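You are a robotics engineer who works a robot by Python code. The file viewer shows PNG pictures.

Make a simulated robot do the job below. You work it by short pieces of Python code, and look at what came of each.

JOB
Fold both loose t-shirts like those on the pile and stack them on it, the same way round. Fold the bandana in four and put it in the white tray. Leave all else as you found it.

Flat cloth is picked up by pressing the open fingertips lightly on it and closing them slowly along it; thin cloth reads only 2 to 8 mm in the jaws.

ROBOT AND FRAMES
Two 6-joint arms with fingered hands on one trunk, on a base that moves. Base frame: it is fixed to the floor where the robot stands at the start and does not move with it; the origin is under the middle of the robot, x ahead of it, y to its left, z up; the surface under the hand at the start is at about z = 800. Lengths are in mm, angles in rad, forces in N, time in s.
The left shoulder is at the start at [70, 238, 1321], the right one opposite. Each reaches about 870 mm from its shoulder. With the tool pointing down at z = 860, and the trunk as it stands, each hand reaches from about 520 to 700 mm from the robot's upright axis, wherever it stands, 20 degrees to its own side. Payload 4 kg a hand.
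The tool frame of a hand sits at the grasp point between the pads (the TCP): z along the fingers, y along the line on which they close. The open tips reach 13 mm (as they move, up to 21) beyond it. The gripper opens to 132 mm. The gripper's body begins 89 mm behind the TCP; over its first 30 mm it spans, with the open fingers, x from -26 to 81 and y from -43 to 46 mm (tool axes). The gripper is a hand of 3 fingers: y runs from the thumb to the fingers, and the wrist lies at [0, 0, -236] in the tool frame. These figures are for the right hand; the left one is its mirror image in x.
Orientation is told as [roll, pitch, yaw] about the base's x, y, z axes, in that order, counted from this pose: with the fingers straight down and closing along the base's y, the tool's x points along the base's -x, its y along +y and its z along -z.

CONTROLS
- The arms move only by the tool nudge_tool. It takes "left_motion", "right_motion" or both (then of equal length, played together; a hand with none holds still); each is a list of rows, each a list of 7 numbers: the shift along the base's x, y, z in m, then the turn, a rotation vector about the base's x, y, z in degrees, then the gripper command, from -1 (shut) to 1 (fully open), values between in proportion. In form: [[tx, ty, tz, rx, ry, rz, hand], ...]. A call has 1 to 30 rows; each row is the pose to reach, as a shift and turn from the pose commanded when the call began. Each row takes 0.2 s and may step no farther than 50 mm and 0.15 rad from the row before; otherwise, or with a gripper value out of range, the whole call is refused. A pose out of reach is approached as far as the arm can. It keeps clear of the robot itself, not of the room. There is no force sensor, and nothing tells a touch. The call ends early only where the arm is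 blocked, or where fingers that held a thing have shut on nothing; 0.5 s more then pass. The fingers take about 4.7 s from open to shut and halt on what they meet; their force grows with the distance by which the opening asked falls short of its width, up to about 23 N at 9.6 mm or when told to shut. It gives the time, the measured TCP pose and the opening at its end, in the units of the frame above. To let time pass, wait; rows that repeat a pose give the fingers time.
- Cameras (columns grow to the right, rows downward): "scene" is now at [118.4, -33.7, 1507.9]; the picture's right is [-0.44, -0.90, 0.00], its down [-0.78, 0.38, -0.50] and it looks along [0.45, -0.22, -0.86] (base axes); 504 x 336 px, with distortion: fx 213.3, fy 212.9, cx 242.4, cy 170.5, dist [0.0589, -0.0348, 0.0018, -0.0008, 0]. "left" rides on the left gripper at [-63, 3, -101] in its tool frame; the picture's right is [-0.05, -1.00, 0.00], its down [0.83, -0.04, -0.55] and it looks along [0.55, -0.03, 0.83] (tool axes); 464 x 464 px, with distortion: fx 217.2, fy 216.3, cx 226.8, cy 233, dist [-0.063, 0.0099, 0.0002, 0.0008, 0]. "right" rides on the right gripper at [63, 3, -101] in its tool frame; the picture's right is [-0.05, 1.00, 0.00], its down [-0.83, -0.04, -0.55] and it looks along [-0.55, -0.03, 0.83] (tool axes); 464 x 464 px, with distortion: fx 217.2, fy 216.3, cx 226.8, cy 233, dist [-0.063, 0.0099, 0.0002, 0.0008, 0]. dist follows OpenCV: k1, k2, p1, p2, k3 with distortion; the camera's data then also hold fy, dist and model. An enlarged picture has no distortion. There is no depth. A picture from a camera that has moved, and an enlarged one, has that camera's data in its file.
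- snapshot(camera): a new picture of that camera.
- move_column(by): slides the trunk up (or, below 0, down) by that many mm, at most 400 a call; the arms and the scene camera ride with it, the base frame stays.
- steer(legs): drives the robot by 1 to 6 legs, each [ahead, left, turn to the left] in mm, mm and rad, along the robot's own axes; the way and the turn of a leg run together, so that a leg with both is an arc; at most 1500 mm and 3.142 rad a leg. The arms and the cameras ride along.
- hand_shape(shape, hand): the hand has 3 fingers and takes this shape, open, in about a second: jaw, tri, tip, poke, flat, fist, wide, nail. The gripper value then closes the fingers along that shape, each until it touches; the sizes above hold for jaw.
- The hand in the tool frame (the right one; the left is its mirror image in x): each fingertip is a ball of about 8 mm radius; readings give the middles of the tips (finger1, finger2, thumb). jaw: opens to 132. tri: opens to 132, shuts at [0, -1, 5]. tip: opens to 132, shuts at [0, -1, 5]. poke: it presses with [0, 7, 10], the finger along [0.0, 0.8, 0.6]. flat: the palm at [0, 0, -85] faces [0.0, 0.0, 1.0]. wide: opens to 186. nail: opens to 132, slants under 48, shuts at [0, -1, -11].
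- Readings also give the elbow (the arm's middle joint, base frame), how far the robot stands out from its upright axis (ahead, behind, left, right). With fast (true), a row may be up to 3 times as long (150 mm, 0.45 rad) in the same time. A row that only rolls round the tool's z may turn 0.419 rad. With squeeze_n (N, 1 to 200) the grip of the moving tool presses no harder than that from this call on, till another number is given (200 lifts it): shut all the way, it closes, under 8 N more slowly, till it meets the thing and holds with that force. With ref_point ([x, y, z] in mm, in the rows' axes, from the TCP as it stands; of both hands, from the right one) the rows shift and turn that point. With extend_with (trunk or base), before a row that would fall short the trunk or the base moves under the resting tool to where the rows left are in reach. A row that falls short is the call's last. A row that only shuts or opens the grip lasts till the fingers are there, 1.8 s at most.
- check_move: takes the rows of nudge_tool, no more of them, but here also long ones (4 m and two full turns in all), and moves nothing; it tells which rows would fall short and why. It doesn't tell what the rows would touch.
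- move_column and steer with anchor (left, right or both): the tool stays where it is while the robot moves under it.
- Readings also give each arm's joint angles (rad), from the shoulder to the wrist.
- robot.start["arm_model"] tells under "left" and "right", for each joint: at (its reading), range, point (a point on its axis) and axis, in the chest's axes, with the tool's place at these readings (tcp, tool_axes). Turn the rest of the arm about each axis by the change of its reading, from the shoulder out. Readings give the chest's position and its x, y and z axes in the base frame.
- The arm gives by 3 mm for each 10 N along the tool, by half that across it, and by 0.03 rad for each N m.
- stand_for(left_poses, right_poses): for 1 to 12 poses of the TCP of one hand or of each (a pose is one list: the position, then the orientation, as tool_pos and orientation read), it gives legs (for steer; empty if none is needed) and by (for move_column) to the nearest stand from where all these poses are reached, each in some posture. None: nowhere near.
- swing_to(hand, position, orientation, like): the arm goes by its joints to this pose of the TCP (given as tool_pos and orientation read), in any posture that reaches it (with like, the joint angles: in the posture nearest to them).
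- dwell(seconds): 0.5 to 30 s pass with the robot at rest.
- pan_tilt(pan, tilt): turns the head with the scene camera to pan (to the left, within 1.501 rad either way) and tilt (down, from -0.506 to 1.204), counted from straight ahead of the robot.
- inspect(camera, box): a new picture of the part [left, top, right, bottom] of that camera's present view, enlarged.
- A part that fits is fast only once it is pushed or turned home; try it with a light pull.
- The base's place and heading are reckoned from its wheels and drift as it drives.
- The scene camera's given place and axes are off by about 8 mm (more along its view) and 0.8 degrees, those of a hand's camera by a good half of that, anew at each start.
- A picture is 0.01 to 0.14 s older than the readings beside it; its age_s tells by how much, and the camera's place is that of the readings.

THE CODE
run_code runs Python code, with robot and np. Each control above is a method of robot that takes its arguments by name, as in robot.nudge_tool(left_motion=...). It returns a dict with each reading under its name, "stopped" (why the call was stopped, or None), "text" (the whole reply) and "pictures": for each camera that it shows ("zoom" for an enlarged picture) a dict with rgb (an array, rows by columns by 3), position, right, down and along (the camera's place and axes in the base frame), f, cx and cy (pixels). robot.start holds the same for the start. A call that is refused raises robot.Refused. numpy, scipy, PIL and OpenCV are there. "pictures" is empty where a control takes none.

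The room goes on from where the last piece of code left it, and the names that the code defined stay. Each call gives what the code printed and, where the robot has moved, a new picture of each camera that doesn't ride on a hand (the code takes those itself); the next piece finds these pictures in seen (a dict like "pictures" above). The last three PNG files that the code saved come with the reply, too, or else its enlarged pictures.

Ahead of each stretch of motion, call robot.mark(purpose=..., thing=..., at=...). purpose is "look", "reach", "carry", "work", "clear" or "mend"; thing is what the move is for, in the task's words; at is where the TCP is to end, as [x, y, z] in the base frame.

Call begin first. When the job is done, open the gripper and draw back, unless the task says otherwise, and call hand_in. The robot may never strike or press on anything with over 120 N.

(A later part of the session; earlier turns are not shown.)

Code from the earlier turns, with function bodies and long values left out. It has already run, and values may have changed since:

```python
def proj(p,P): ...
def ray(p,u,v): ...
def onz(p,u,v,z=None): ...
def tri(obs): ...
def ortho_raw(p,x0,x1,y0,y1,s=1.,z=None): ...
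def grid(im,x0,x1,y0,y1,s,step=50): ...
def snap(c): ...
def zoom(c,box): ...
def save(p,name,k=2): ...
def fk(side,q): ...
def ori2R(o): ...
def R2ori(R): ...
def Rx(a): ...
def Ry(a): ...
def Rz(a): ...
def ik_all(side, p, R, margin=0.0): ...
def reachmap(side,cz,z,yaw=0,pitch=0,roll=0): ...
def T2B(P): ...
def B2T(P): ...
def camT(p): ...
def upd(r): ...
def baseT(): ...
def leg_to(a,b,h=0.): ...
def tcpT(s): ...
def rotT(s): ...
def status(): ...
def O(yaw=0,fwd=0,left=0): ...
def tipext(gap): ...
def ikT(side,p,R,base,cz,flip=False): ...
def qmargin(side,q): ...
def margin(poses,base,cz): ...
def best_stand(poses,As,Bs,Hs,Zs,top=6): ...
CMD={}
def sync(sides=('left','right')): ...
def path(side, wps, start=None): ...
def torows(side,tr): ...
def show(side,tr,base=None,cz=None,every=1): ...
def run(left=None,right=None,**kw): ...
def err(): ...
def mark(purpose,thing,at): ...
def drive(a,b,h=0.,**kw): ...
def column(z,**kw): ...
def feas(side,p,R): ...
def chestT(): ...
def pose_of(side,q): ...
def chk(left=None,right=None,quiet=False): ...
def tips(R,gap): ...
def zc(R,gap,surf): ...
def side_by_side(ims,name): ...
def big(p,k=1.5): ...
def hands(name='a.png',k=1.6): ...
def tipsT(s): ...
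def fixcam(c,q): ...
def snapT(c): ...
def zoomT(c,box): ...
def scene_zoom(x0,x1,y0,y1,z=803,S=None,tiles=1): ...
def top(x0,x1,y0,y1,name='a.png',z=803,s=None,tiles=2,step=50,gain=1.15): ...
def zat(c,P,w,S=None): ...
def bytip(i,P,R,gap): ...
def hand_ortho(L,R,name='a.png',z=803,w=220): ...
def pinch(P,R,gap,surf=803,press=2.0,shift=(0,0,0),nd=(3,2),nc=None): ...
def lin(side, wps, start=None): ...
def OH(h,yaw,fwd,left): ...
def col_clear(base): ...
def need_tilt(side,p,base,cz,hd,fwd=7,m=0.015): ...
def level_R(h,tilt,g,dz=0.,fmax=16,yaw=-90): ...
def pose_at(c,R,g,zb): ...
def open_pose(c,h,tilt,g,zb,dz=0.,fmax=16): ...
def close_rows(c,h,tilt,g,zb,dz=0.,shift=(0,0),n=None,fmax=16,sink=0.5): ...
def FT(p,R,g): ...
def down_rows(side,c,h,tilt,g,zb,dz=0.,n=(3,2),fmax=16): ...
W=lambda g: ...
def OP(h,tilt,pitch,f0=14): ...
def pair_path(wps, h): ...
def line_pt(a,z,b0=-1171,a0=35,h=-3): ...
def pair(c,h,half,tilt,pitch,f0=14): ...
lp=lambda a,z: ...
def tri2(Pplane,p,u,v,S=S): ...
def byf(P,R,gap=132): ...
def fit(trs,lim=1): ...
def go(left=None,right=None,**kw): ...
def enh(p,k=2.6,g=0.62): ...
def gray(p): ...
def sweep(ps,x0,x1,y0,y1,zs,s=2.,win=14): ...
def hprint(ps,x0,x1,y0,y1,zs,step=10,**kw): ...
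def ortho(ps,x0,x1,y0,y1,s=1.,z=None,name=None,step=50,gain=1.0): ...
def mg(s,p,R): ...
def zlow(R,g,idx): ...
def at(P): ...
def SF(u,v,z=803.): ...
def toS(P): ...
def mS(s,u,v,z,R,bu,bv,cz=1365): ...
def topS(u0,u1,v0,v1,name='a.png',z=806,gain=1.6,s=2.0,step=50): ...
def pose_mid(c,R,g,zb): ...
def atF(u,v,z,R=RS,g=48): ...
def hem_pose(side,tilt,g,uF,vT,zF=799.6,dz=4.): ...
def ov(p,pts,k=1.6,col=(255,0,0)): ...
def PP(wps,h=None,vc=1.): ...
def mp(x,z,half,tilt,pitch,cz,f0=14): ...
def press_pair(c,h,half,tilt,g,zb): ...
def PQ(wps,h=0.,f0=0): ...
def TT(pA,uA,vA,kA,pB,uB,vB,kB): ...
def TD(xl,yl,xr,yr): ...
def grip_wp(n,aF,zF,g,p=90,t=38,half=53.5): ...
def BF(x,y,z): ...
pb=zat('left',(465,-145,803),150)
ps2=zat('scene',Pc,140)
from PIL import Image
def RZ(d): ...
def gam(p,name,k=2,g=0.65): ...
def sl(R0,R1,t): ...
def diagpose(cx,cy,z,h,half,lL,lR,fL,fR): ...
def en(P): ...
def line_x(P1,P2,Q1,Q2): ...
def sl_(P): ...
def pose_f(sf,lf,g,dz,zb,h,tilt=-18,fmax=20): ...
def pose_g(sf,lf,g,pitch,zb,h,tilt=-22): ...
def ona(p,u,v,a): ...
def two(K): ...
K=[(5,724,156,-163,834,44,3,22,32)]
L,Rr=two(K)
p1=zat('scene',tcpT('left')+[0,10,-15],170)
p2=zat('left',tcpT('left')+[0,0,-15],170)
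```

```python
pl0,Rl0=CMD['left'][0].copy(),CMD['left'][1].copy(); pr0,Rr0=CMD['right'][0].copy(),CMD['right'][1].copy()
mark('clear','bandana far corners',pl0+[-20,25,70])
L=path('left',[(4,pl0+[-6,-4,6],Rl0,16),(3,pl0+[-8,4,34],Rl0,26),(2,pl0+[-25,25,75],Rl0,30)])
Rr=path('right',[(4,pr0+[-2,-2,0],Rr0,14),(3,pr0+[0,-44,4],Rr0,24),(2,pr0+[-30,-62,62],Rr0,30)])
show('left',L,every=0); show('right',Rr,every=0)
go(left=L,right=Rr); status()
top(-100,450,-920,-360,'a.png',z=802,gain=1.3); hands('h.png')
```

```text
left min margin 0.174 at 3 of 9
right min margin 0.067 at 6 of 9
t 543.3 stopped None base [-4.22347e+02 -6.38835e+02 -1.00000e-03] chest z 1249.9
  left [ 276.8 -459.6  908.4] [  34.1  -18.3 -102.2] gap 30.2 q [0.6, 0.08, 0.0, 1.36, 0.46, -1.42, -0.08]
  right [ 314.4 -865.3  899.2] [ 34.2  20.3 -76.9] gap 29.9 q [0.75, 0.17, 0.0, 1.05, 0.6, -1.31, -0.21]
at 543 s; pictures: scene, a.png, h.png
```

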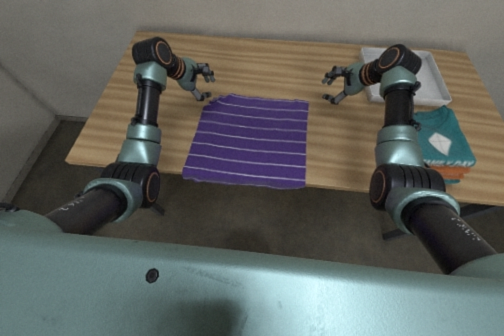

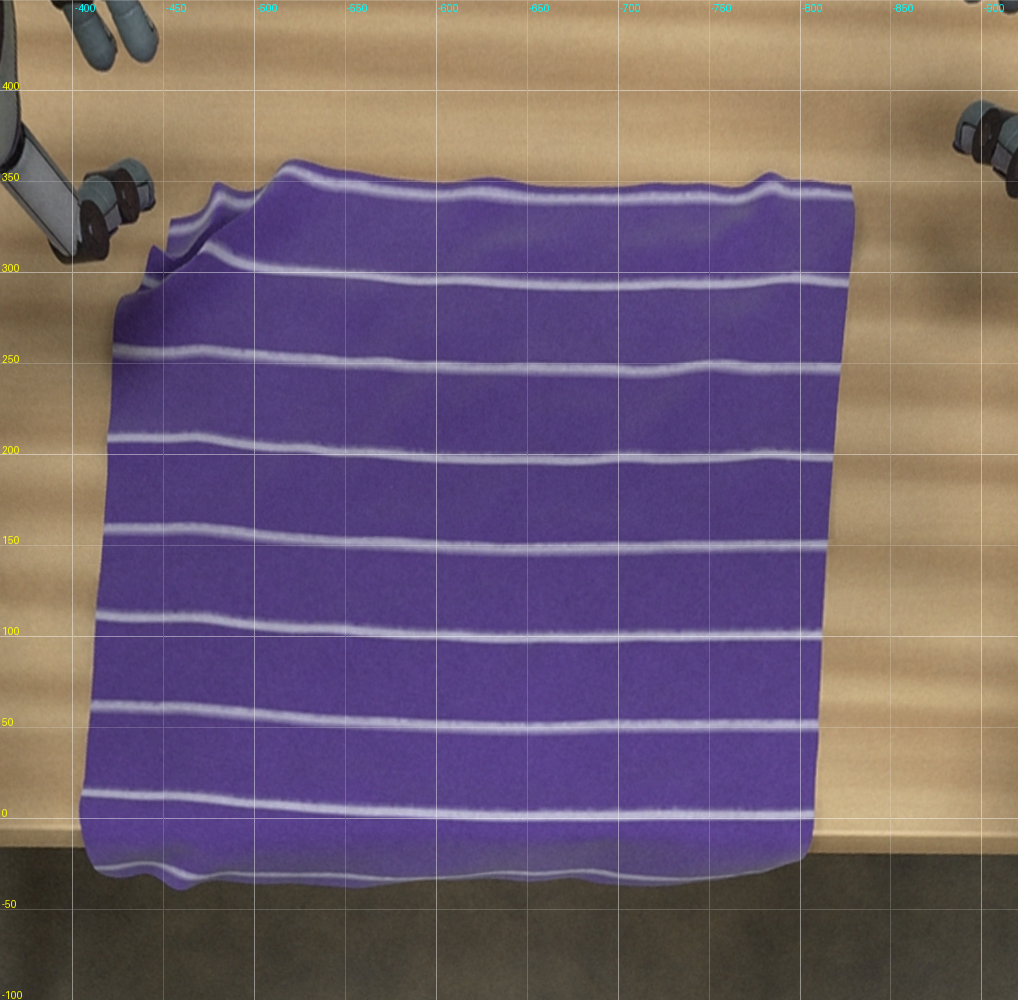

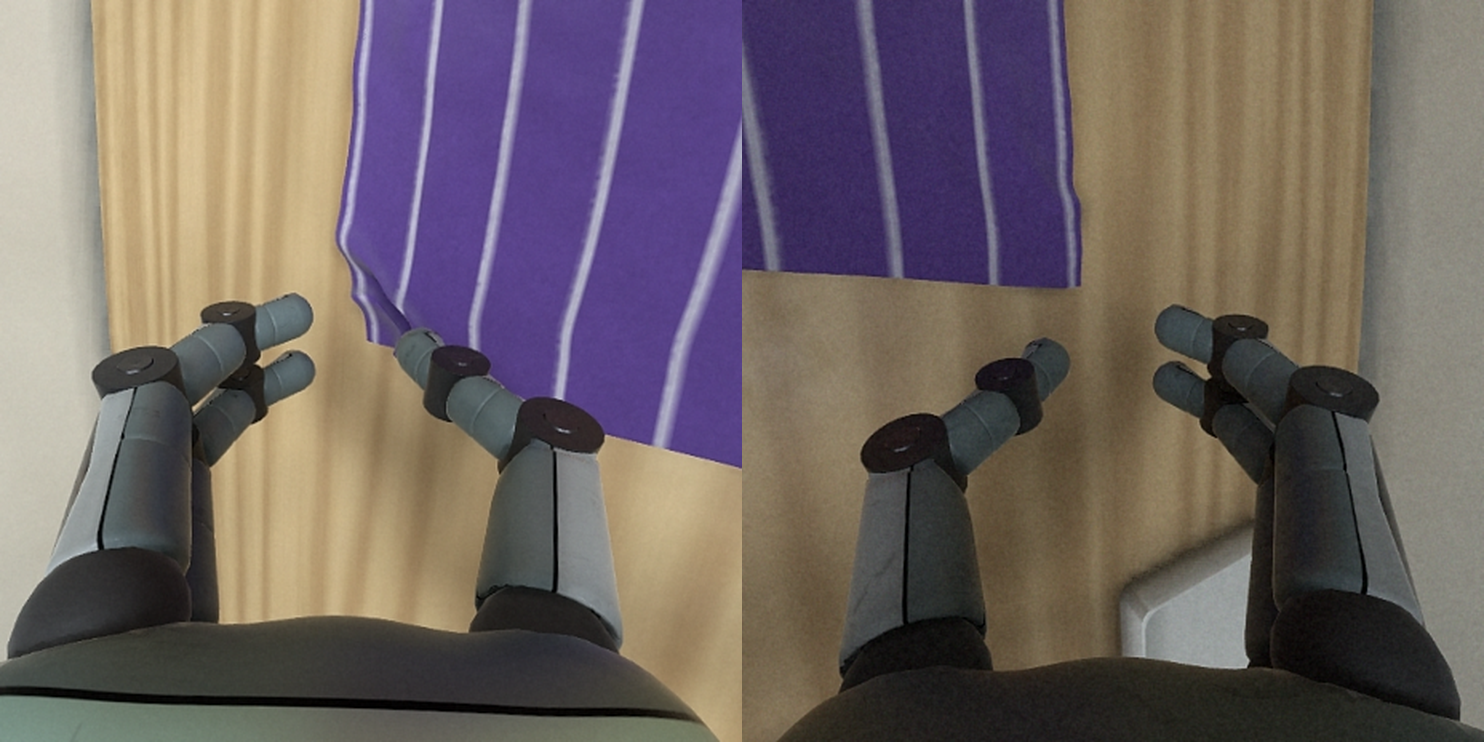

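```python
pl=zat('left',[325,-465,805],170); gam(pl,'b.png',g=0.75)
ps=zat('scene',[325,-465,805],170); gam(ps,'a.png',g=0.75)
for f in [30,35,40]:
  for P in [(322,-461),(356,-428)]:
    R_=O(0,f,-6); T=tips(R_,45); i=int(np.argmin(T[:2,2])); p_=np.r_[P,810]-T[i]
    print(f,P,np.round(p_+T).tolist(),round(float(qmargin('left',ikT('left',p_,R_,baseT(),1250))),2))
```

```text
30 (322, -461) [[322.0, -461.0, 810.0], [343.0, -460.0, 822.0], [332.0, -522.0, 823.0]] 0.05
30 (356, -428) [[356.0, -428.0, 810.0], [377.0, -427.0, 822.0], [366.0, -489.0, 823.0]] -1.0
35 (322, -461) [[322.0, -461.0, 810.0], [342.0, -460.0, 824.0], [331.0, -522.0, 824.0]] 0.04
35 (356, -428) [[356.0, -428.0, 810.0], [376.0, -427.0, 824.0], [365.0, -489.0, 824.0]] 0.11
40 (322, -461) [[322.0, -461.0, 810.0], [340.0, -459.0, 825.0], [331.0, -522.0, 825.0]] 0.04
40 (356, -428) [[356.0, -428.0, 810.0], [374.0, -426.0, 825.0], [365.0, -489.0, 825.0]] 0.11
at 543 s; pictures: b.png, a.png
```

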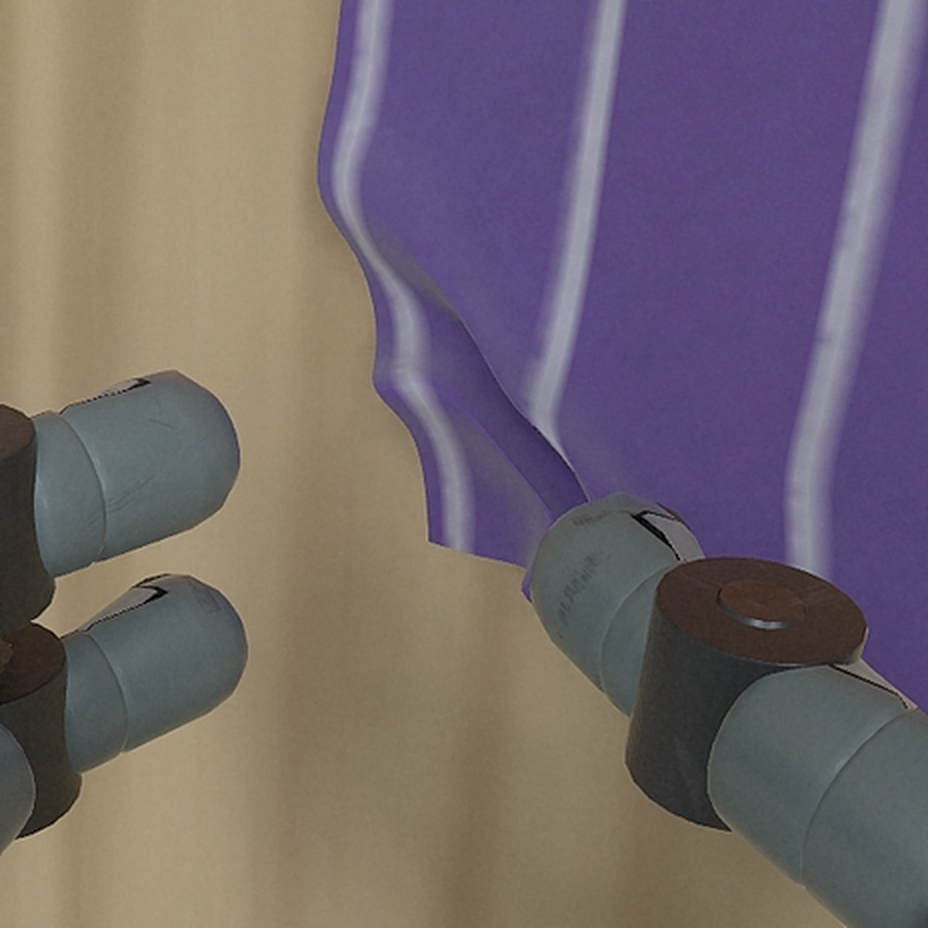

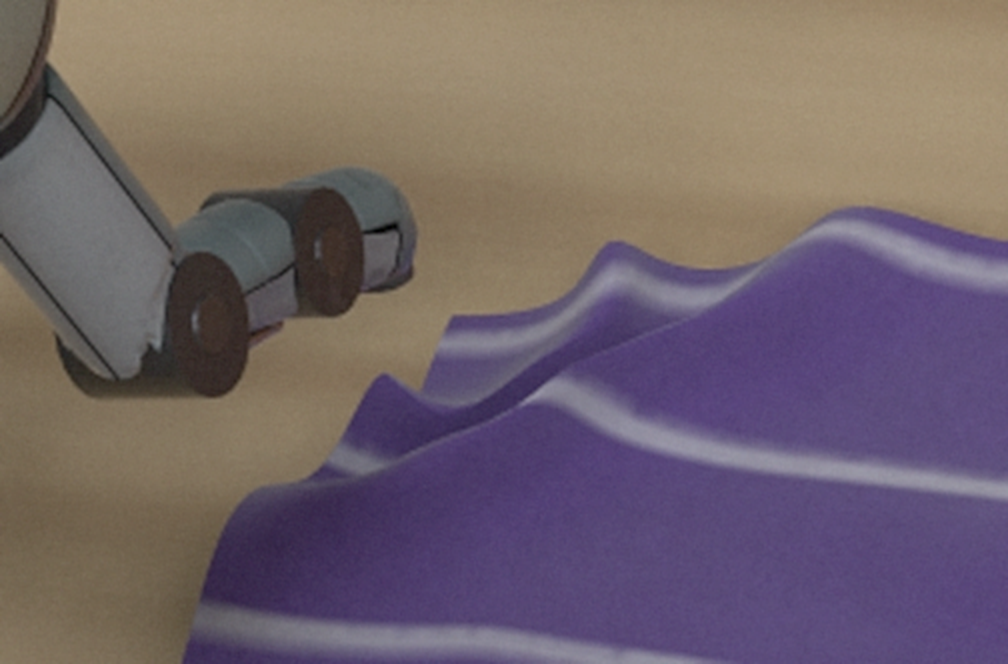

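```python
Dc=TT(pl,429,541,2,ps,451,316,2); print(Dc,onz(pl,429/2,541/2,801.5))
Dc=onz(pl,429/2,541/2,801.5)[:2]
R_=O(0,36,-9); T=tips(R_,42); i=int(np.argmin(T[:2,2]))
def fp(P,zb): return np.r_[P,zb+8]-T[i]
P0=Dc+[-8,-8]; P1=P0+[31,27]
mark('work','bandana: smooth the far left corner',fp(P1,802))
L=path('left',[(11,fp(P0,822),R_,42),(3,fp(P0,802.0),R_,42)])
show('left',L,every=0)
go(left=L); err(); print(np.round(tipsT('left'),1))
pl=zat('left',[325,-465,805],170); gam(pl,'b.png',g=0.75)
ps=zat('scene',[325,-465,805],170); gam(ps,'a.png',g=0.75)
```

```text
(array([ 340.1, -450.1,  791.1]), array([1.6, 1.9])) [ 333.88935275 -450.84810984  801.5       ]
left min margin 0.067 at 10 of 14
  left meas-cmd [-0.2 -0.6 -0.4] tips [[-11.8, 28.2, 4.9], [11.6, 28.3, 5.1], [-0.1, -29.9, 3.7]] gap 41.0
  right meas-cmd [-1.1 -1.  -0.1] tips [[11.7, 23.2, 4.5], [-12.0, 23.0, 5.2], [-0.1, -23.3, 3.4]] gap 29.9
[[ 345.  -458.   823.7]
 [ 326.1 -460.   809.9]
 [ 334.7 -516.3  826.8]]
at 547 s; pictures: scene, b.png, a.png
```

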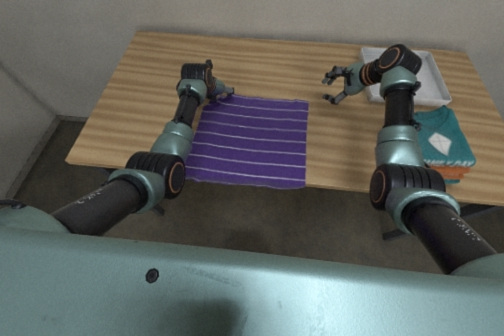

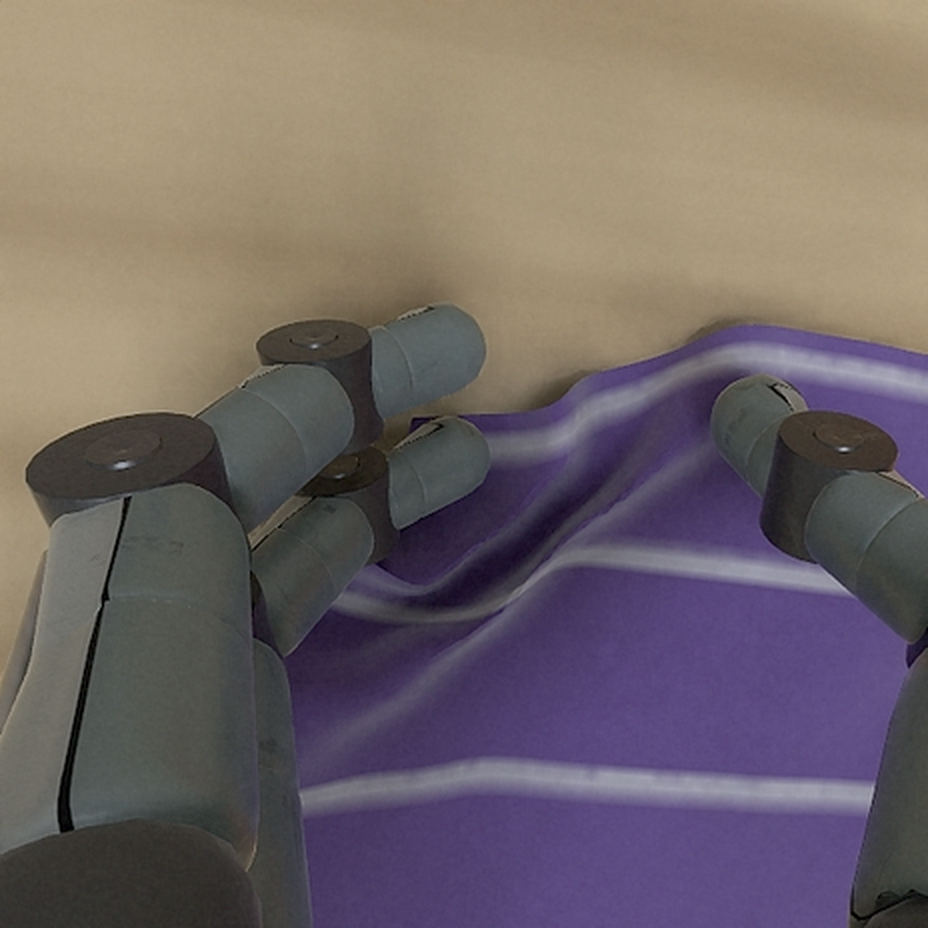

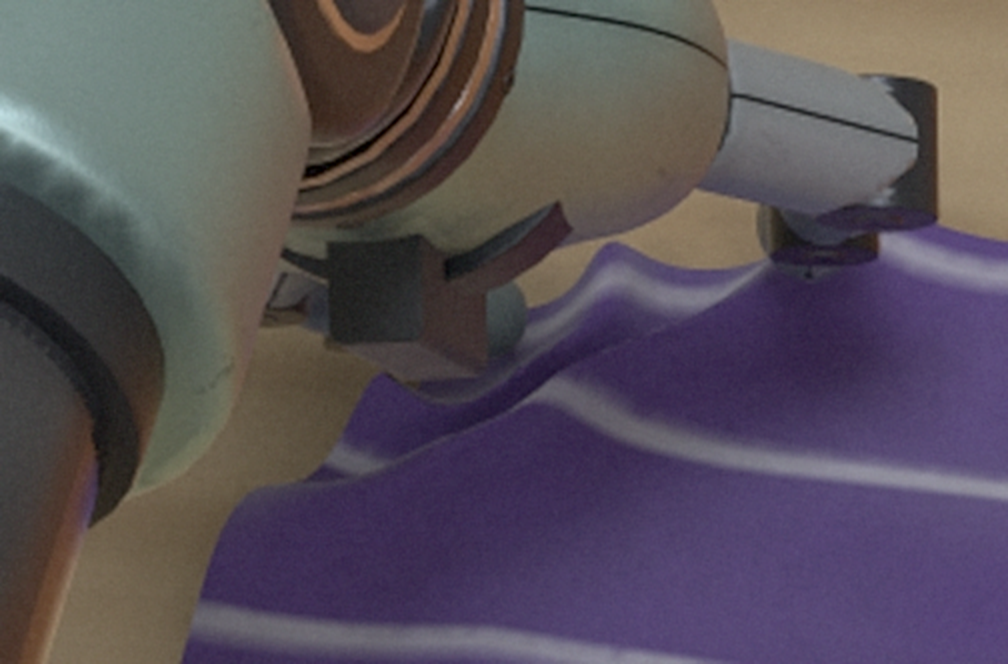

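```python
L=lin('left',[(7,fp(P1,801.8),R_,42)])
show('left',L,every=0)
go(left=L); err(); print(np.round(tipsT('left'),1))
pl=zat('left',[335,-460,805],200); gam(pl,'b.png',g=0.75)
top(-100,450,-920,-360,'a.png',z=802,gain=1.3)
```

```text
left min margin 0.078 at 0 of 7
  left meas-cmd [ 0.6 -0.7 -0.6] tips [[-11.8, 28.2, 4.9], [11.6, 28.3, 5.1], [-0.1, -29.9, 3.7]] gap 41.4
  right meas-cmd [-1.1 -0.9  0. ] tips [[11.7, 23.2, 4.5], [-12.0, 23.0, 5.2], [-0.1, -23.3, 3.4]] gap 29.9
[[ 376.7 -431.2  823.3]
 [ 357.8 -433.2  809.5]
 [ 366.4 -489.5  826.4]]
at 549 s; pictures: scene, b.png, a.png
```

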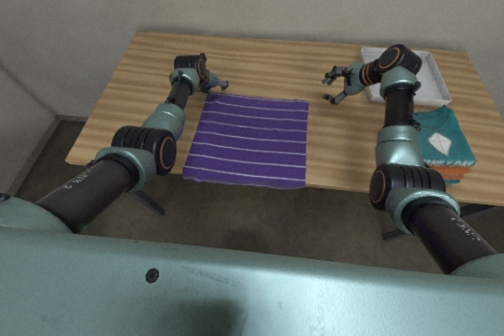

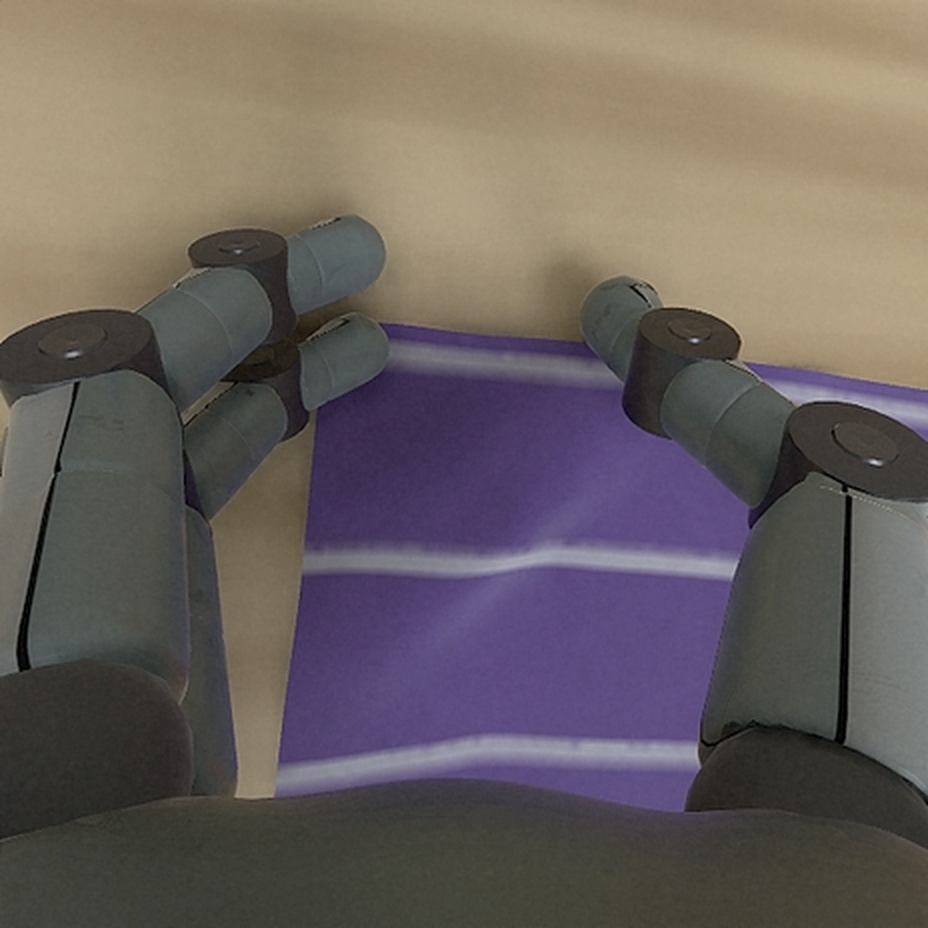

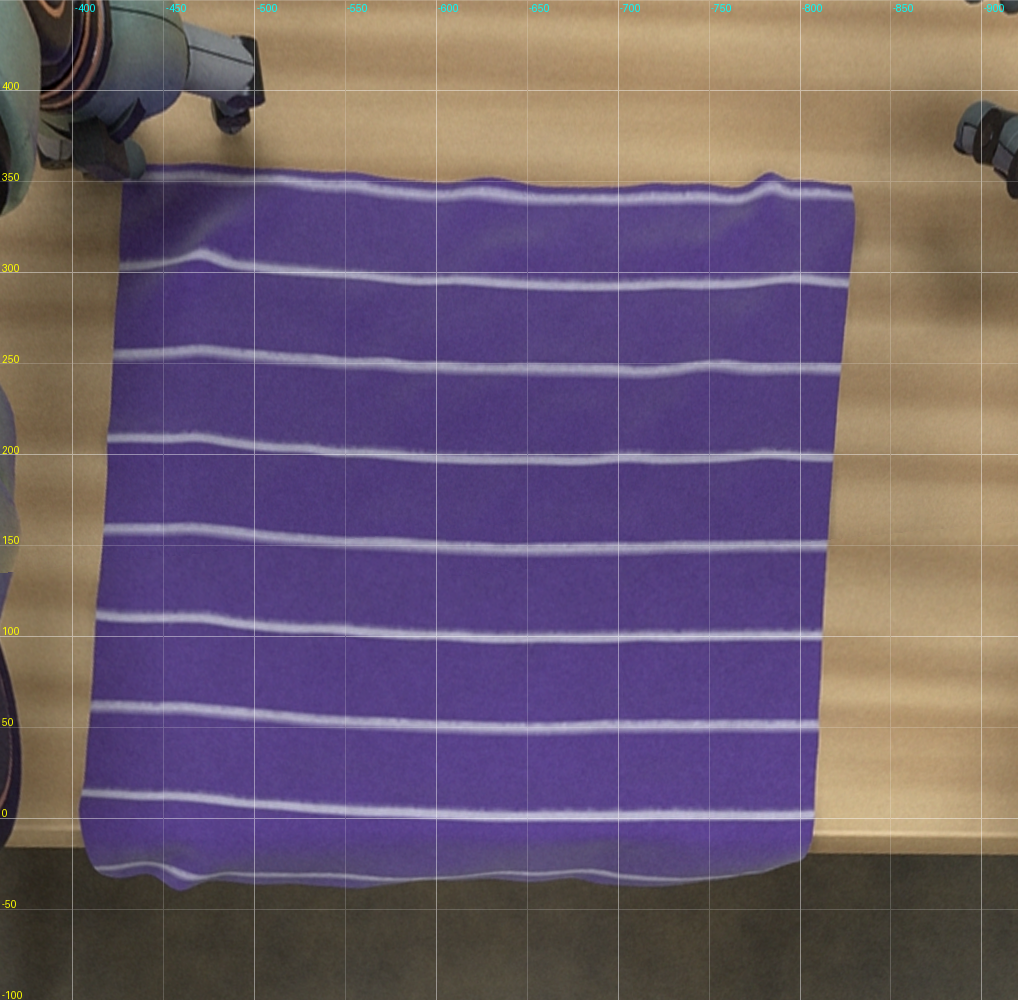

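```python
pa=zat('scene',[-25,-430,790],150); gam(pa,'a.png',g=0.75)
pb_=zat('scene',[-25,-785,790],150); gam(pb_,'b.png',g=0.75)
for x in [350,370,400]:
    print(x,[(t,p,round(float(np.min(mp(x,790,190,t,p,1250,0))),2)) for t in [30,40,50] for p in [70,90]])
print(np.round(pair(np.array([0,-600,800.]),0,180,35,80,0)[0][1],2))
```

```text
350 [(30, 70, 0.34), (30, 90, 0.3), (40, 70, 0.39), (40, 90, 0.4), (50, 70, 0.45), (50, 90, 0.5)]
370 [(30, 70, 0.35), (30, 90, 0.33), (40, 70, 0.4), (40, 90, 0.44), (50, 70, 0.47), (50, 90, 0.53)]
400 [(30, 70, 0.37), (30, 90, 0.38), (40, 70, 0.43), (40, 90, 0.47), (50, 70, 0.5), (50, 90, 0.53)]
[   0. -420.  800.]
at 549 s; pictures: a.png, b.png
```

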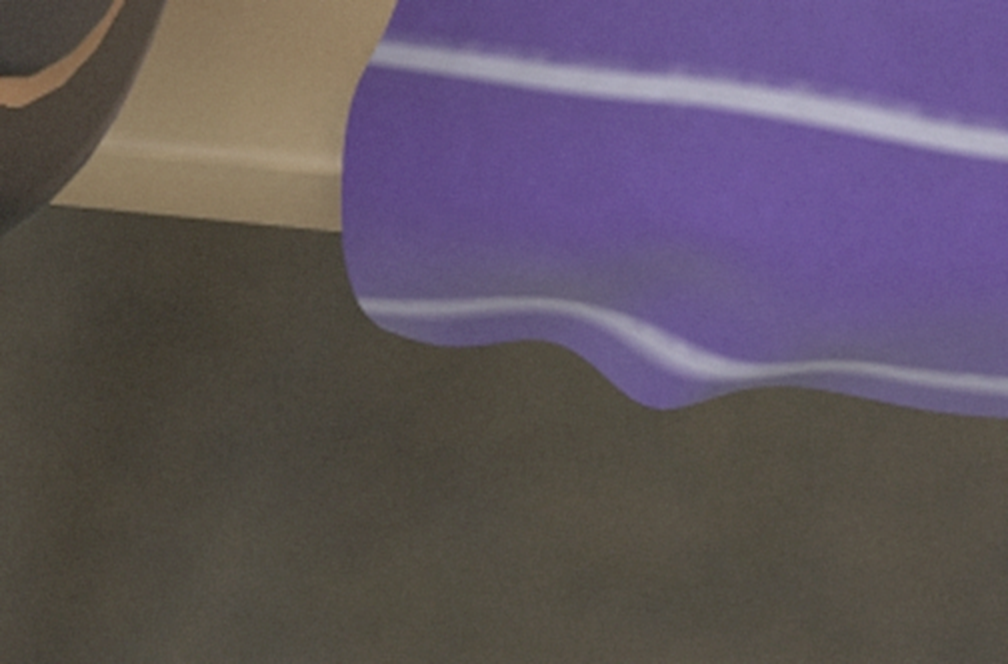

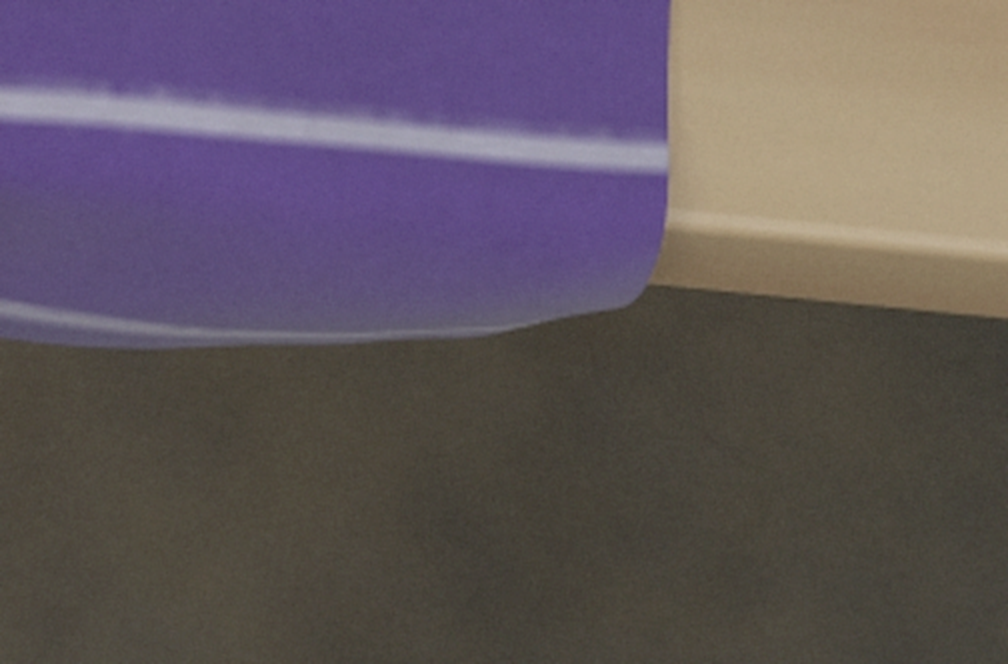

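```python
pl0,Rl0=CMD['left'][0].copy(),CMD['left'][1].copy(); pr0,Rr0=CMD['right'][0].copy(),CMD['right'][1].copy()
RLp=OP(0,-35,90,0); RRp=OP(0,35,90,0)
PL=np.array([-66,-416,780.]); PR=np.array([-66,-794,778.])
L=path('left',[(2,pl0+[-4,0,28],Rl0,42),(15,np.array([-40,-416,868.]),sl(Rl0,RLp,0.88),50),(4,PL,RLp,50)])
Rr=path('right',[(2,pr0+[-4,0,0],Rr0,32),(15,np.array([-40,-797,868.]),sl(Rr0,RRp,0.88),50),(4,PR,RRp,50)])
show('left',L,every=4); show('right',Rr,every=4)
print(chk(L,Rr))
```

```text
l 0 [ 362. -459.  843.] step 17 0.00 gap 42 m 0.12 [0.87, -0.05, 0.0, 0.68, 0.1, -0.92, 1.61]
l 4 [ 317. -454.  859.] step 21 0.13 gap 44 m 0.10 [0.51, -0.07, 0.0, 1.25, 0.02, -0.93, 1.33]
l 8 [ 190. -440.  865.] step 36 0.13 gap 46 m 0.14 [-0.03, -0.03, 0.0, 1.82, 0.17, -0.7, 0.79]
l 12 [  48. -423.  867.] step 33 0.13 gap 48 m 0.27 [-0.53, 0.2, 0.0, 2.06, 0.94, -0.25, -0.17]
l 16 [ -40. -416.  868.] step 13 0.13 gap 50 m 0.15 [-0.75, 0.45, 0.0, 1.99, 2.71, -0.42, -2.21]
l 20 [ -66. -416.  780.] step 29 0.07 gap 50 m 0.25 [-0.6, 0.35, 0.0, 1.56, 2.61, -0.84, -2.46]
left min margin 0.095 at 5 of 21
r 0 [ 314. -865.  899.] step 1 0.00 gap 31 m 0.33 [0.77, 0.16, 0.0, 1.0, 0.6, -1.29, -0.23]
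r 4 [ 273. -858.  898.] step 19 0.06 gap 36 m 0.37 [0.51, 0.2, 0.0, 1.36, 0.7, -1.21, -0.25]
r 8 [ 163. -836.  893.] step 32 0.06 gap 40 m 0.39 [0.03, 0.28, 0.0, 1.86, 0.83, -0.96, -0.3]
r 12 [  39. -811.  883.] step 30 0.06 gap 45 m 0.24 [-0.46, 0.32, 0.0, 2.12, 1.09, -0.56, -0.68]
r 16 [ -40. -797.  868.] step 13 0.06 gap 50 m 0.28 [-0.71, 0.26, 0.0, 2.05, 2.0, -0.48, -1.82]
r 20 [ -66. -794.  778.] step 29 0.03 gap 50 m 0.33 [-0.6, 0.16, 0.0, 1.61, 2.38, -0.8, -2.41]
right min margin 0.229 at 13 of 21
every row is in reach
True
at 549 s; pictures: scene
```

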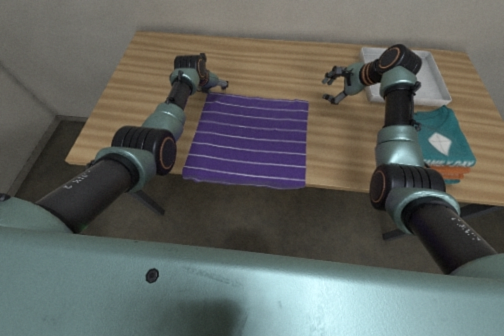

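```python
RLp=OP(0,-40,90,0); RRp=OP(0,40,90,0)
L=path('left',[(2,pl0+[-4,0,28],Rl0,42),(16,np.array([-40,-416,872.]),OP(0,-45,78,0),50),(4,PL,RLp,50)])
Rr=path('right',[(2,pr0+[-4,0,0],Rr0,32),(16,np.array([-40,-797,872.]),OP(0,42,80,0),50),(4,PR,RRp,50)])
show('left',L,every=0); show('right',Rr,every=0)
mark('reach','bandana near corners',PL)
go(left=L,right=Rr); status(); err()
pl=zat('left',[-22,-418,785],150); gam(pl,'a.png',g=0.7)
pr=zat('right',[-18,-795,780],150); gam(pr,'b.png',g=0.6)
```

```text
left min margin 0.120 at 2 of 22
right min margin 0.248 at 14 of 22
t 554.8 stopped None base [-4.22347e+02 -6.38835e+02 -1.00000e-03] chest z 1249.9
  left [ -66.6 -415.5  779.5] [  90.    -0.2 -130.1] gap 48.6 q [-0.57, 0.39, 0.0, 1.52, 2.56, -0.91, -2.39]
  right [ -66.4 -794.5  776.9] [ 89.9   0.  -50. ] gap 49.0 q [-0.57, 0.2, 0.0, 1.58, 2.34, -0.86, -2.34]
  left meas-cmd [-0.6  0.5 -0.5] tips [[-12.0, 33.4, 5.4], [11.6, 32.5, 5.7], [-0.1, -34.6, 4.0]] gap 48.6
  right meas-cmd [-0.4 -0.5 -1.1] tips [[11.7, 32.2, 5.0], [-11.6, 33.0, 5.2], [0.1, -33.7, 4.2]] gap 49.0
at 555 s; pictures: scene, a.png, b.png
```

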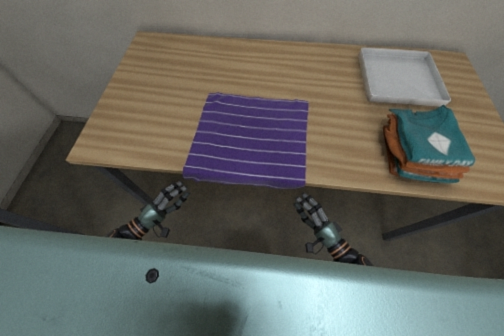

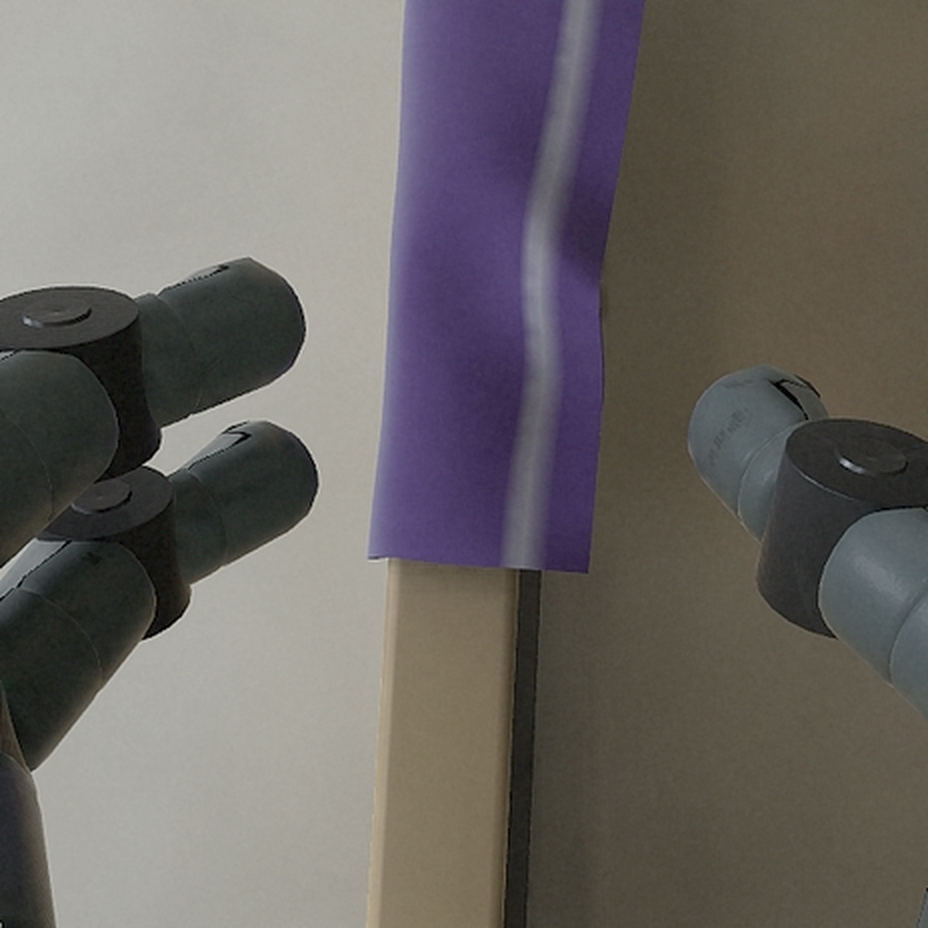

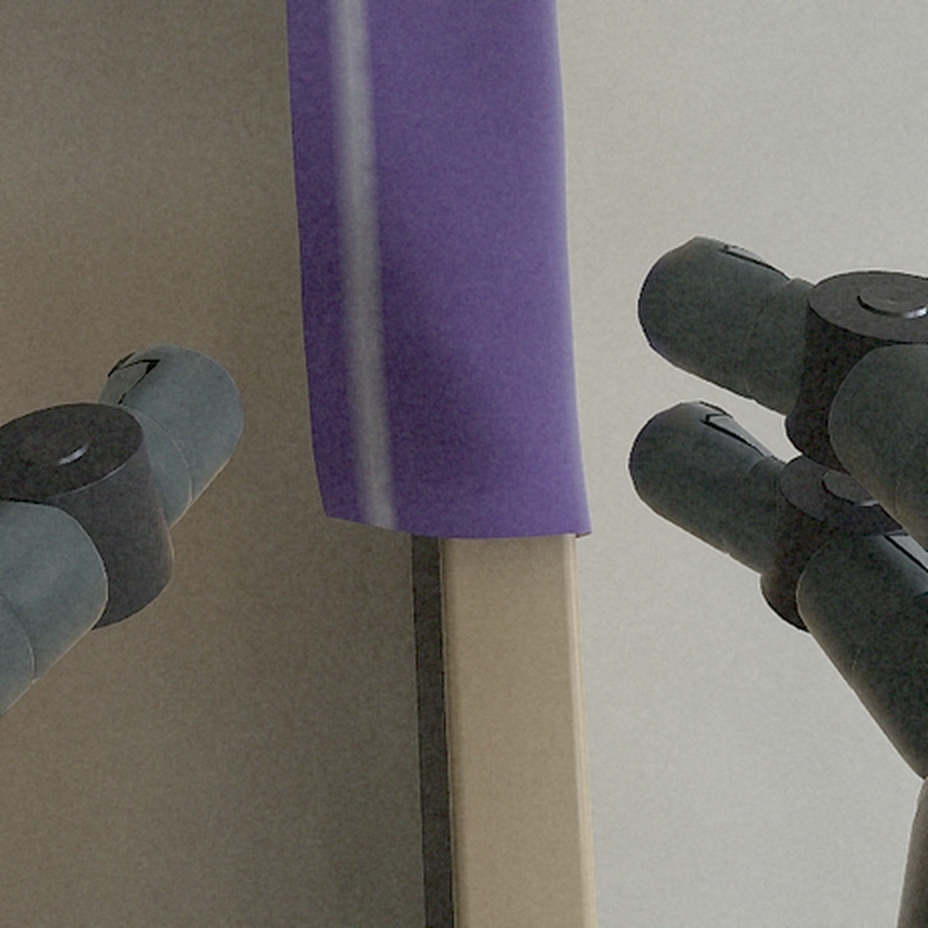

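```python
def ray(p,u,v):
    o=np.array(p['position'],float); d=np.array(p['along'])+np.array(p['right'])*(u-p['cx'])/p['f']+np.array(p['down'])*(v-p['cy'])/p['f']; return o,d/np.linalg.norm(d)
def at_a(p,u,v,a):
    o,d=ray(p,u,v); return o+d*(a-o[0])/d[0]
print('cam',np.round(pl['position']),np.round(pr['position']))
for a in [-14,-10,-6]:
    print(a,'L top',np.round(at_a(pl,383/2,650/2,a),1),'bot',np.round(at_a(pl,514/2,650/2,a),1),'R top',np.round(at_a(pr,583/2,650/2,a),1),'bot',np.round(at_a(pr,446/2,650/2,a),1))
print('A',TT(pl,588,572,2,pa,385,331,2),'stripe',TT(pl,523,568,2,pa,363,307,2))
print('A bump',TT(pl,602,290,2,pa,662,409,2))
for a in [-20,-12,-5,0]: print(a,np.round(at_a(pr,326/2,516/2,a),1),np.round(at_a(pr,310/2,380/2,a),1),np.round(at_a(pr,440/2,538/2,a),1))
print('edge scene',onz(pa,200/2,153/2,799),onz(pa,200/2,218/2,775),onz(pb_,850/2,232/2,799),onz(pb_,850/2,303/2,775))
ps1=zat('scene',[-25,-430,790],150); gam(ps1,'a.png',g=0.75)
ps2=zat('scene',[-25,-785,790],150); gam(ps2,'b.png',g=0.75)
```

```text
cam [-185. -396.  781.] [-183. -809.  777.]
-14 L top [ -14.  -386.7  798.4] bot [ -14.  -387.6  775.9] R top [ -14.  -826.8  798.6] bot [ -14.  -826.   775.8]
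-10 L top [ -10.  -386.5  798.8] bot [ -10.  -387.4  775.8] R top [ -10.  -827.2  799.1] bot [ -10.  -826.4  775.8]
-6 L top [  -6.  -386.3  799.3] bot [  -6.  -387.2  775.7] R top [  -6.  -827.7  799.6] bot [  -6.  -826.8  775.8]
Traceback (most recent call last):
  File "code235", line 8, in <module>
    print('A',TT(pl,588,572,2,pa,385,331,2),'stripe',TT(pl,523,568,2,pa,363,307,2))
              ~~^^^^^^^^^^^^^^^^^^^^^^^^^^^
  File "code158", line 4, in TT
    X,e=tri([(pA,uA/kA,vA/kA),(pB,uB/kB,vB/kB)]);return X.round(1),np.round(e,1)
        ~~~^^^^^^^^^^^^^^^^^^^^^^^^^^^^^^^^^^^^^
  File "code2", line 31, in tri
    d=ray(p,u,v);M=np.eye(3)-np.outer(d,d);A+=M;b+=M@np.asarray(p['position'])
                   ~~~~~~~~~^~~~~~~~~~~~~~
ValueError: operands could not be broadcast together with shapes (3,3) (6,6)
at 555 s; pictures: none, as the robot has not moved
```

```python
import cv2
def ray(p,u,v):
    f=p['f']; fy=p.get('fy',f) or f
    if p.get('dist') is not None and np.any(p['dist']):
        K_=np.array([[f,0,p['cx']],[0,fy,p['cy']],[0,0,1.]])
        x,y=cv2.undistortPoints(np.array([[[u,v]]],float),K_,np.array(p['dist'],float))[0,0]
    else: x,y=(u-p['cx'])/f,(v-p['cy'])/fy
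    d=np.array(p['along'],float)+x*np.array(p['right'],float)+y*np.array(p['down'],float)
    return d/np.linalg.norm(d)
def at_a(p,u,v,a):
    o=np.array(p['position'],float); d=ray(p,u,v); return o+d*(a-o[0])/d[0]
print(onz(pb,407/2,547/2,801))  # was 451.3,-135.2
s_=snapT('scene'); P=np.array([200,-1000,800.]); uv=proj(s_,P); print(uv,onz(s_,uv[0],uv[1],800))
print('A',TT(pl,588,572,2,pa,385,331,2),'stripe',TT(pl,523,568,2,pa,363,307,2))
print('A bump',TT(pl,602,290,2,pa,662,409,2))
for a in [-20,-12,-5,0]: print(a,np.round(at_a(pr,326/2,516/2,a),1),np.round(at_a(pr,310/2,380/2,a),1),np.round(at_a(pr,440/2,538/2,a),1))
print('edge scene',onz(pa,200/2,153/2,799),onz(pa,200/2,218/2,775),onz(pb_,850/2,232/2,799),onz(pb_,850/2,303/2,775))
ps1=zat('scene',[-25,-430,790],150); gam(ps1,'a.png',g=0.75)
ps2=zat('scene',[-25,-785,790],150); gam(ps2,'b.png',g=0.75)
```

```text
[ 451.29423144 -135.23474057  801.        ]
[358.0466031  135.13953108] [ 199.99313754 -999.96046868  800.        ]
A (array([ -14.7, -402.6,  763.3]), array([3. , 3.4])) stripe (array([ -16. , -402.5,  774.8]), array([2.3, 2.6]))
A bump (array([ -23.9, -449.2,  763.9]), array([0.4, 0.5]))
-20 [ -20.  -803.1  757.1] [ -20.  -780.3  755.1] [ -20.  -807.4  775.7]
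-12 [ -12.  -802.8  756.1] [ -12.  -778.9  754. ] [ -12.  -807.3  775.6]
-5 [  -5.  -802.5  755.2] [  -5.  -777.7  753. ] [  -5.  -807.3  775.5]
0 [   0.  -802.3  754.6] [   0.  -776.8  752.3] [   0.  -807.2  775.5]
edge scene [  -3.89893272 -381.72721718  799.        ] [  -3.74175704 -374.88972495  775.        ] [  -6.23032234 -835.44908241  799.        ] [  -7.18258008 -842.48143537  775.        ]
at 555 s; pictures: a.png, b.png
```

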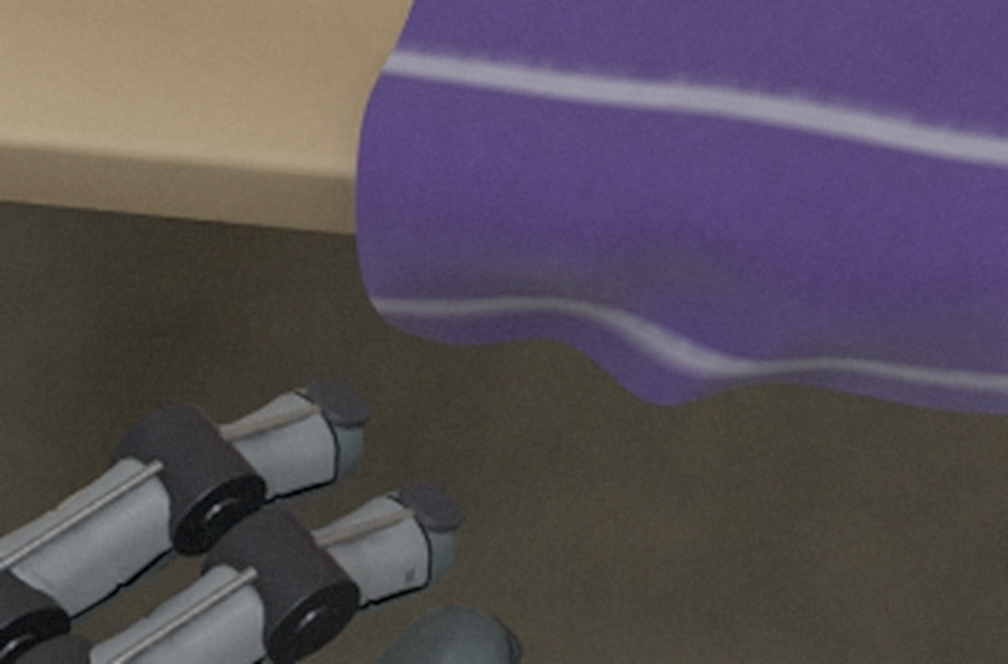

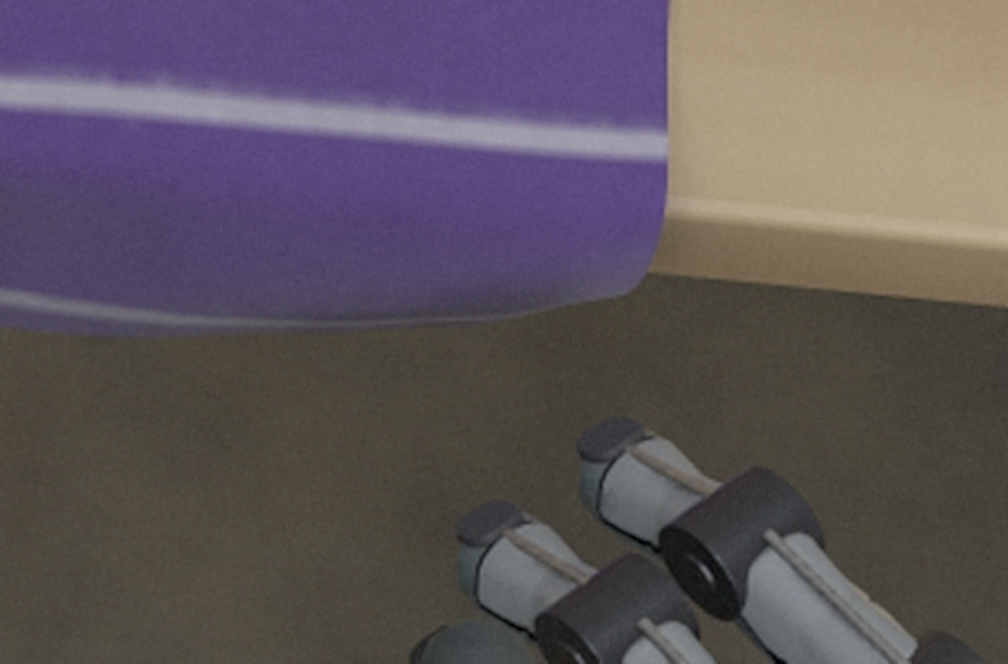

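```python
for s,p_,pts in [('left',ps1,[(340,432),(432,537)]),('right',ps2,[(603,470),(482,553)])]:
    T_=tipsT(s); print(s,np.round(T_,1).tolist())
    for t in T_[:2]: print('   proj',np.round(np.array(proj(p_,t))*2))
    for u,v in pts: print('   onz',np.round(onz(p_,u/2,v/2,T_[0][2]),1))
def thumb_at(P,R,g): return np.array(P,float)-tips(R,g)[2]
def scoop(b,R,K): return [(n,thumb_at([a,b,z],R,g),R,g) for n,a,z,g in K]
KL=[(2,-40,747,60),(2,0,748,60),(2,0,763,50),(2,-18,765,41),(3,-27,788,25)]
KR=[(2,-40,741,60),(2,8,741,60),(2,8,763,50),(2,-20,764,41),(3,-30,782,25)]
L=lin('left',scoop(-418,RLp,KL)); Rr=lin('right',scoop(-789,RRp,KR))
for tr in (L,Rr):
    print([ (np.round(r[0]+tips(r[1],r[2]))[:,[0,2]]).astype(int).tolist() for r in tr])
show('left',L,every=0); show('right',Rr,every=0)
```

```text
left [[-70.2, -428.1, 812.9], [-54.7, -410.2, 812.0], [-63.7, -418.3, 744.9]]
   proj [397. 544.]
   proj [303. 439.]
   onz [ -53.4 -415.8  812.9]
   onz [ -68.6 -433.   812.9]
right [[-70.0, -782.3, 809.1], [-54.9, -800.0, 809.9], [-63.3, -791.8, 743.2]]
   proj [520. 564.]
   proj [643. 475.]
   onz [ -54.4 -794.5  809.1]
   onz [ -68.9 -776.9  809.1]
[[[-43, 818], [-58, 818], [-51, 746]], [[-32, 824], [-47, 824], [-40, 747]], [[-12, 824], [-27, 824], [-20, 748]], [[8, 825], [-7, 825], [0, 748]], [[8, 828], [-7, 828], [0, 756]], [[8, 830], [-7, 830], [0, 763]], [[-1, 826], [-16, 826], [-9, 764]], [[-10, 823], [-25, 823], [-18, 765]], [[-13, 825], [-28, 825], [-21, 773]], [[-16, 828], [-31, 828], [-24, 780]], [[-19, 830], [-34, 830], [-27, 788]]]
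[[[-58, 814], [-43, 814], [-51, 742]], [[-47, 818], [-32, 818], [-40, 741]], [[-23, 818], [-8, 818], [-16, 741]], [[1, 818], [16, 818], [8, 741]], [[1, 824], [16, 824], [8, 752]], [[1, 830], [16, 830], [8, 763]], [[-13, 826], [2, 826], [-6, 764]], [[-27, 822], [-12, 822], [-20, 764]], [[-30, 823], [-15, 823], [-23, 770]], [[-34, 823], [-18, 823], [-27, 776]], [[-37, 824], [-22, 824], [-30, 782]]]
left min margin 0.328 at 0 of 11
right min margin 0.347 at 3 of 11
at 555 s; pictures: none, as the robot has not moved
```

```python
KL=[(2,-40,747,60),(2,-1,748,60),(2,-1,762,50),(2,-20,764,41),(3,-28,787,25)]
KR=[(2,-40,741,60),(2,7,741,60),(2,7,762,50),(2,-22,763,41),(3,-31,781,25)]
L=lin('left',scoop(-418,RLp,KL)); Rr=lin('right',scoop(-790,RRp,KR))
mark('reach','bandana near corners',L[-1][0])
go(left=L,right=Rr); err()
pl=zat('left',tcpT('left')-[0,0,10],130); gam(pl,'a.png',g=0.7)
pr=zat('right',tcpT('right')-[0,0,10],130); gam(pr,'b.png',g=0.6)
ps1=zat('scene',[-25,-420,790],130); ps2=zat('scene',[-25,-790,790],130)
gam(ps1,'c1.png',k=1.5,g=0.75); gam(ps2,'c2.png',k=1.5,g=0.75)
def sbs(names,out):
    ims=[Image.open(n) for n in names]; W=sum(i.width for i in ims); H=max(i.height for i in ims)
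    o=Image.new('RGB',(W,H)); x=0
    for i in ims: o.paste(i,(x,0)); x+=i.width
    o.save(out)
sbs(['a.png','b.png'],'h.png'); sbs(['c1.png','c2.png'],'c.png')
import os
for n in ['c1.png','c2.png','a.png','b.png']: os.remove(n)
```

```text
left meas-cmd [ 0.8 -0.4 -1. ] tips [[-11.9, 19.7, 5.1], [11.9, 20.2, 4.8], [-0.2, -22.2, 3.7]] gap 24.8
  right meas-cmd [ 0.  -0.9 -1.1] tips [[12.7, 20.1, 4.7], [-11.4, 20.4, 5.2], [0.3, -20.9, 4.2]] gap 25.2
at 558 s; pictures: scene, h.png, c.png
```

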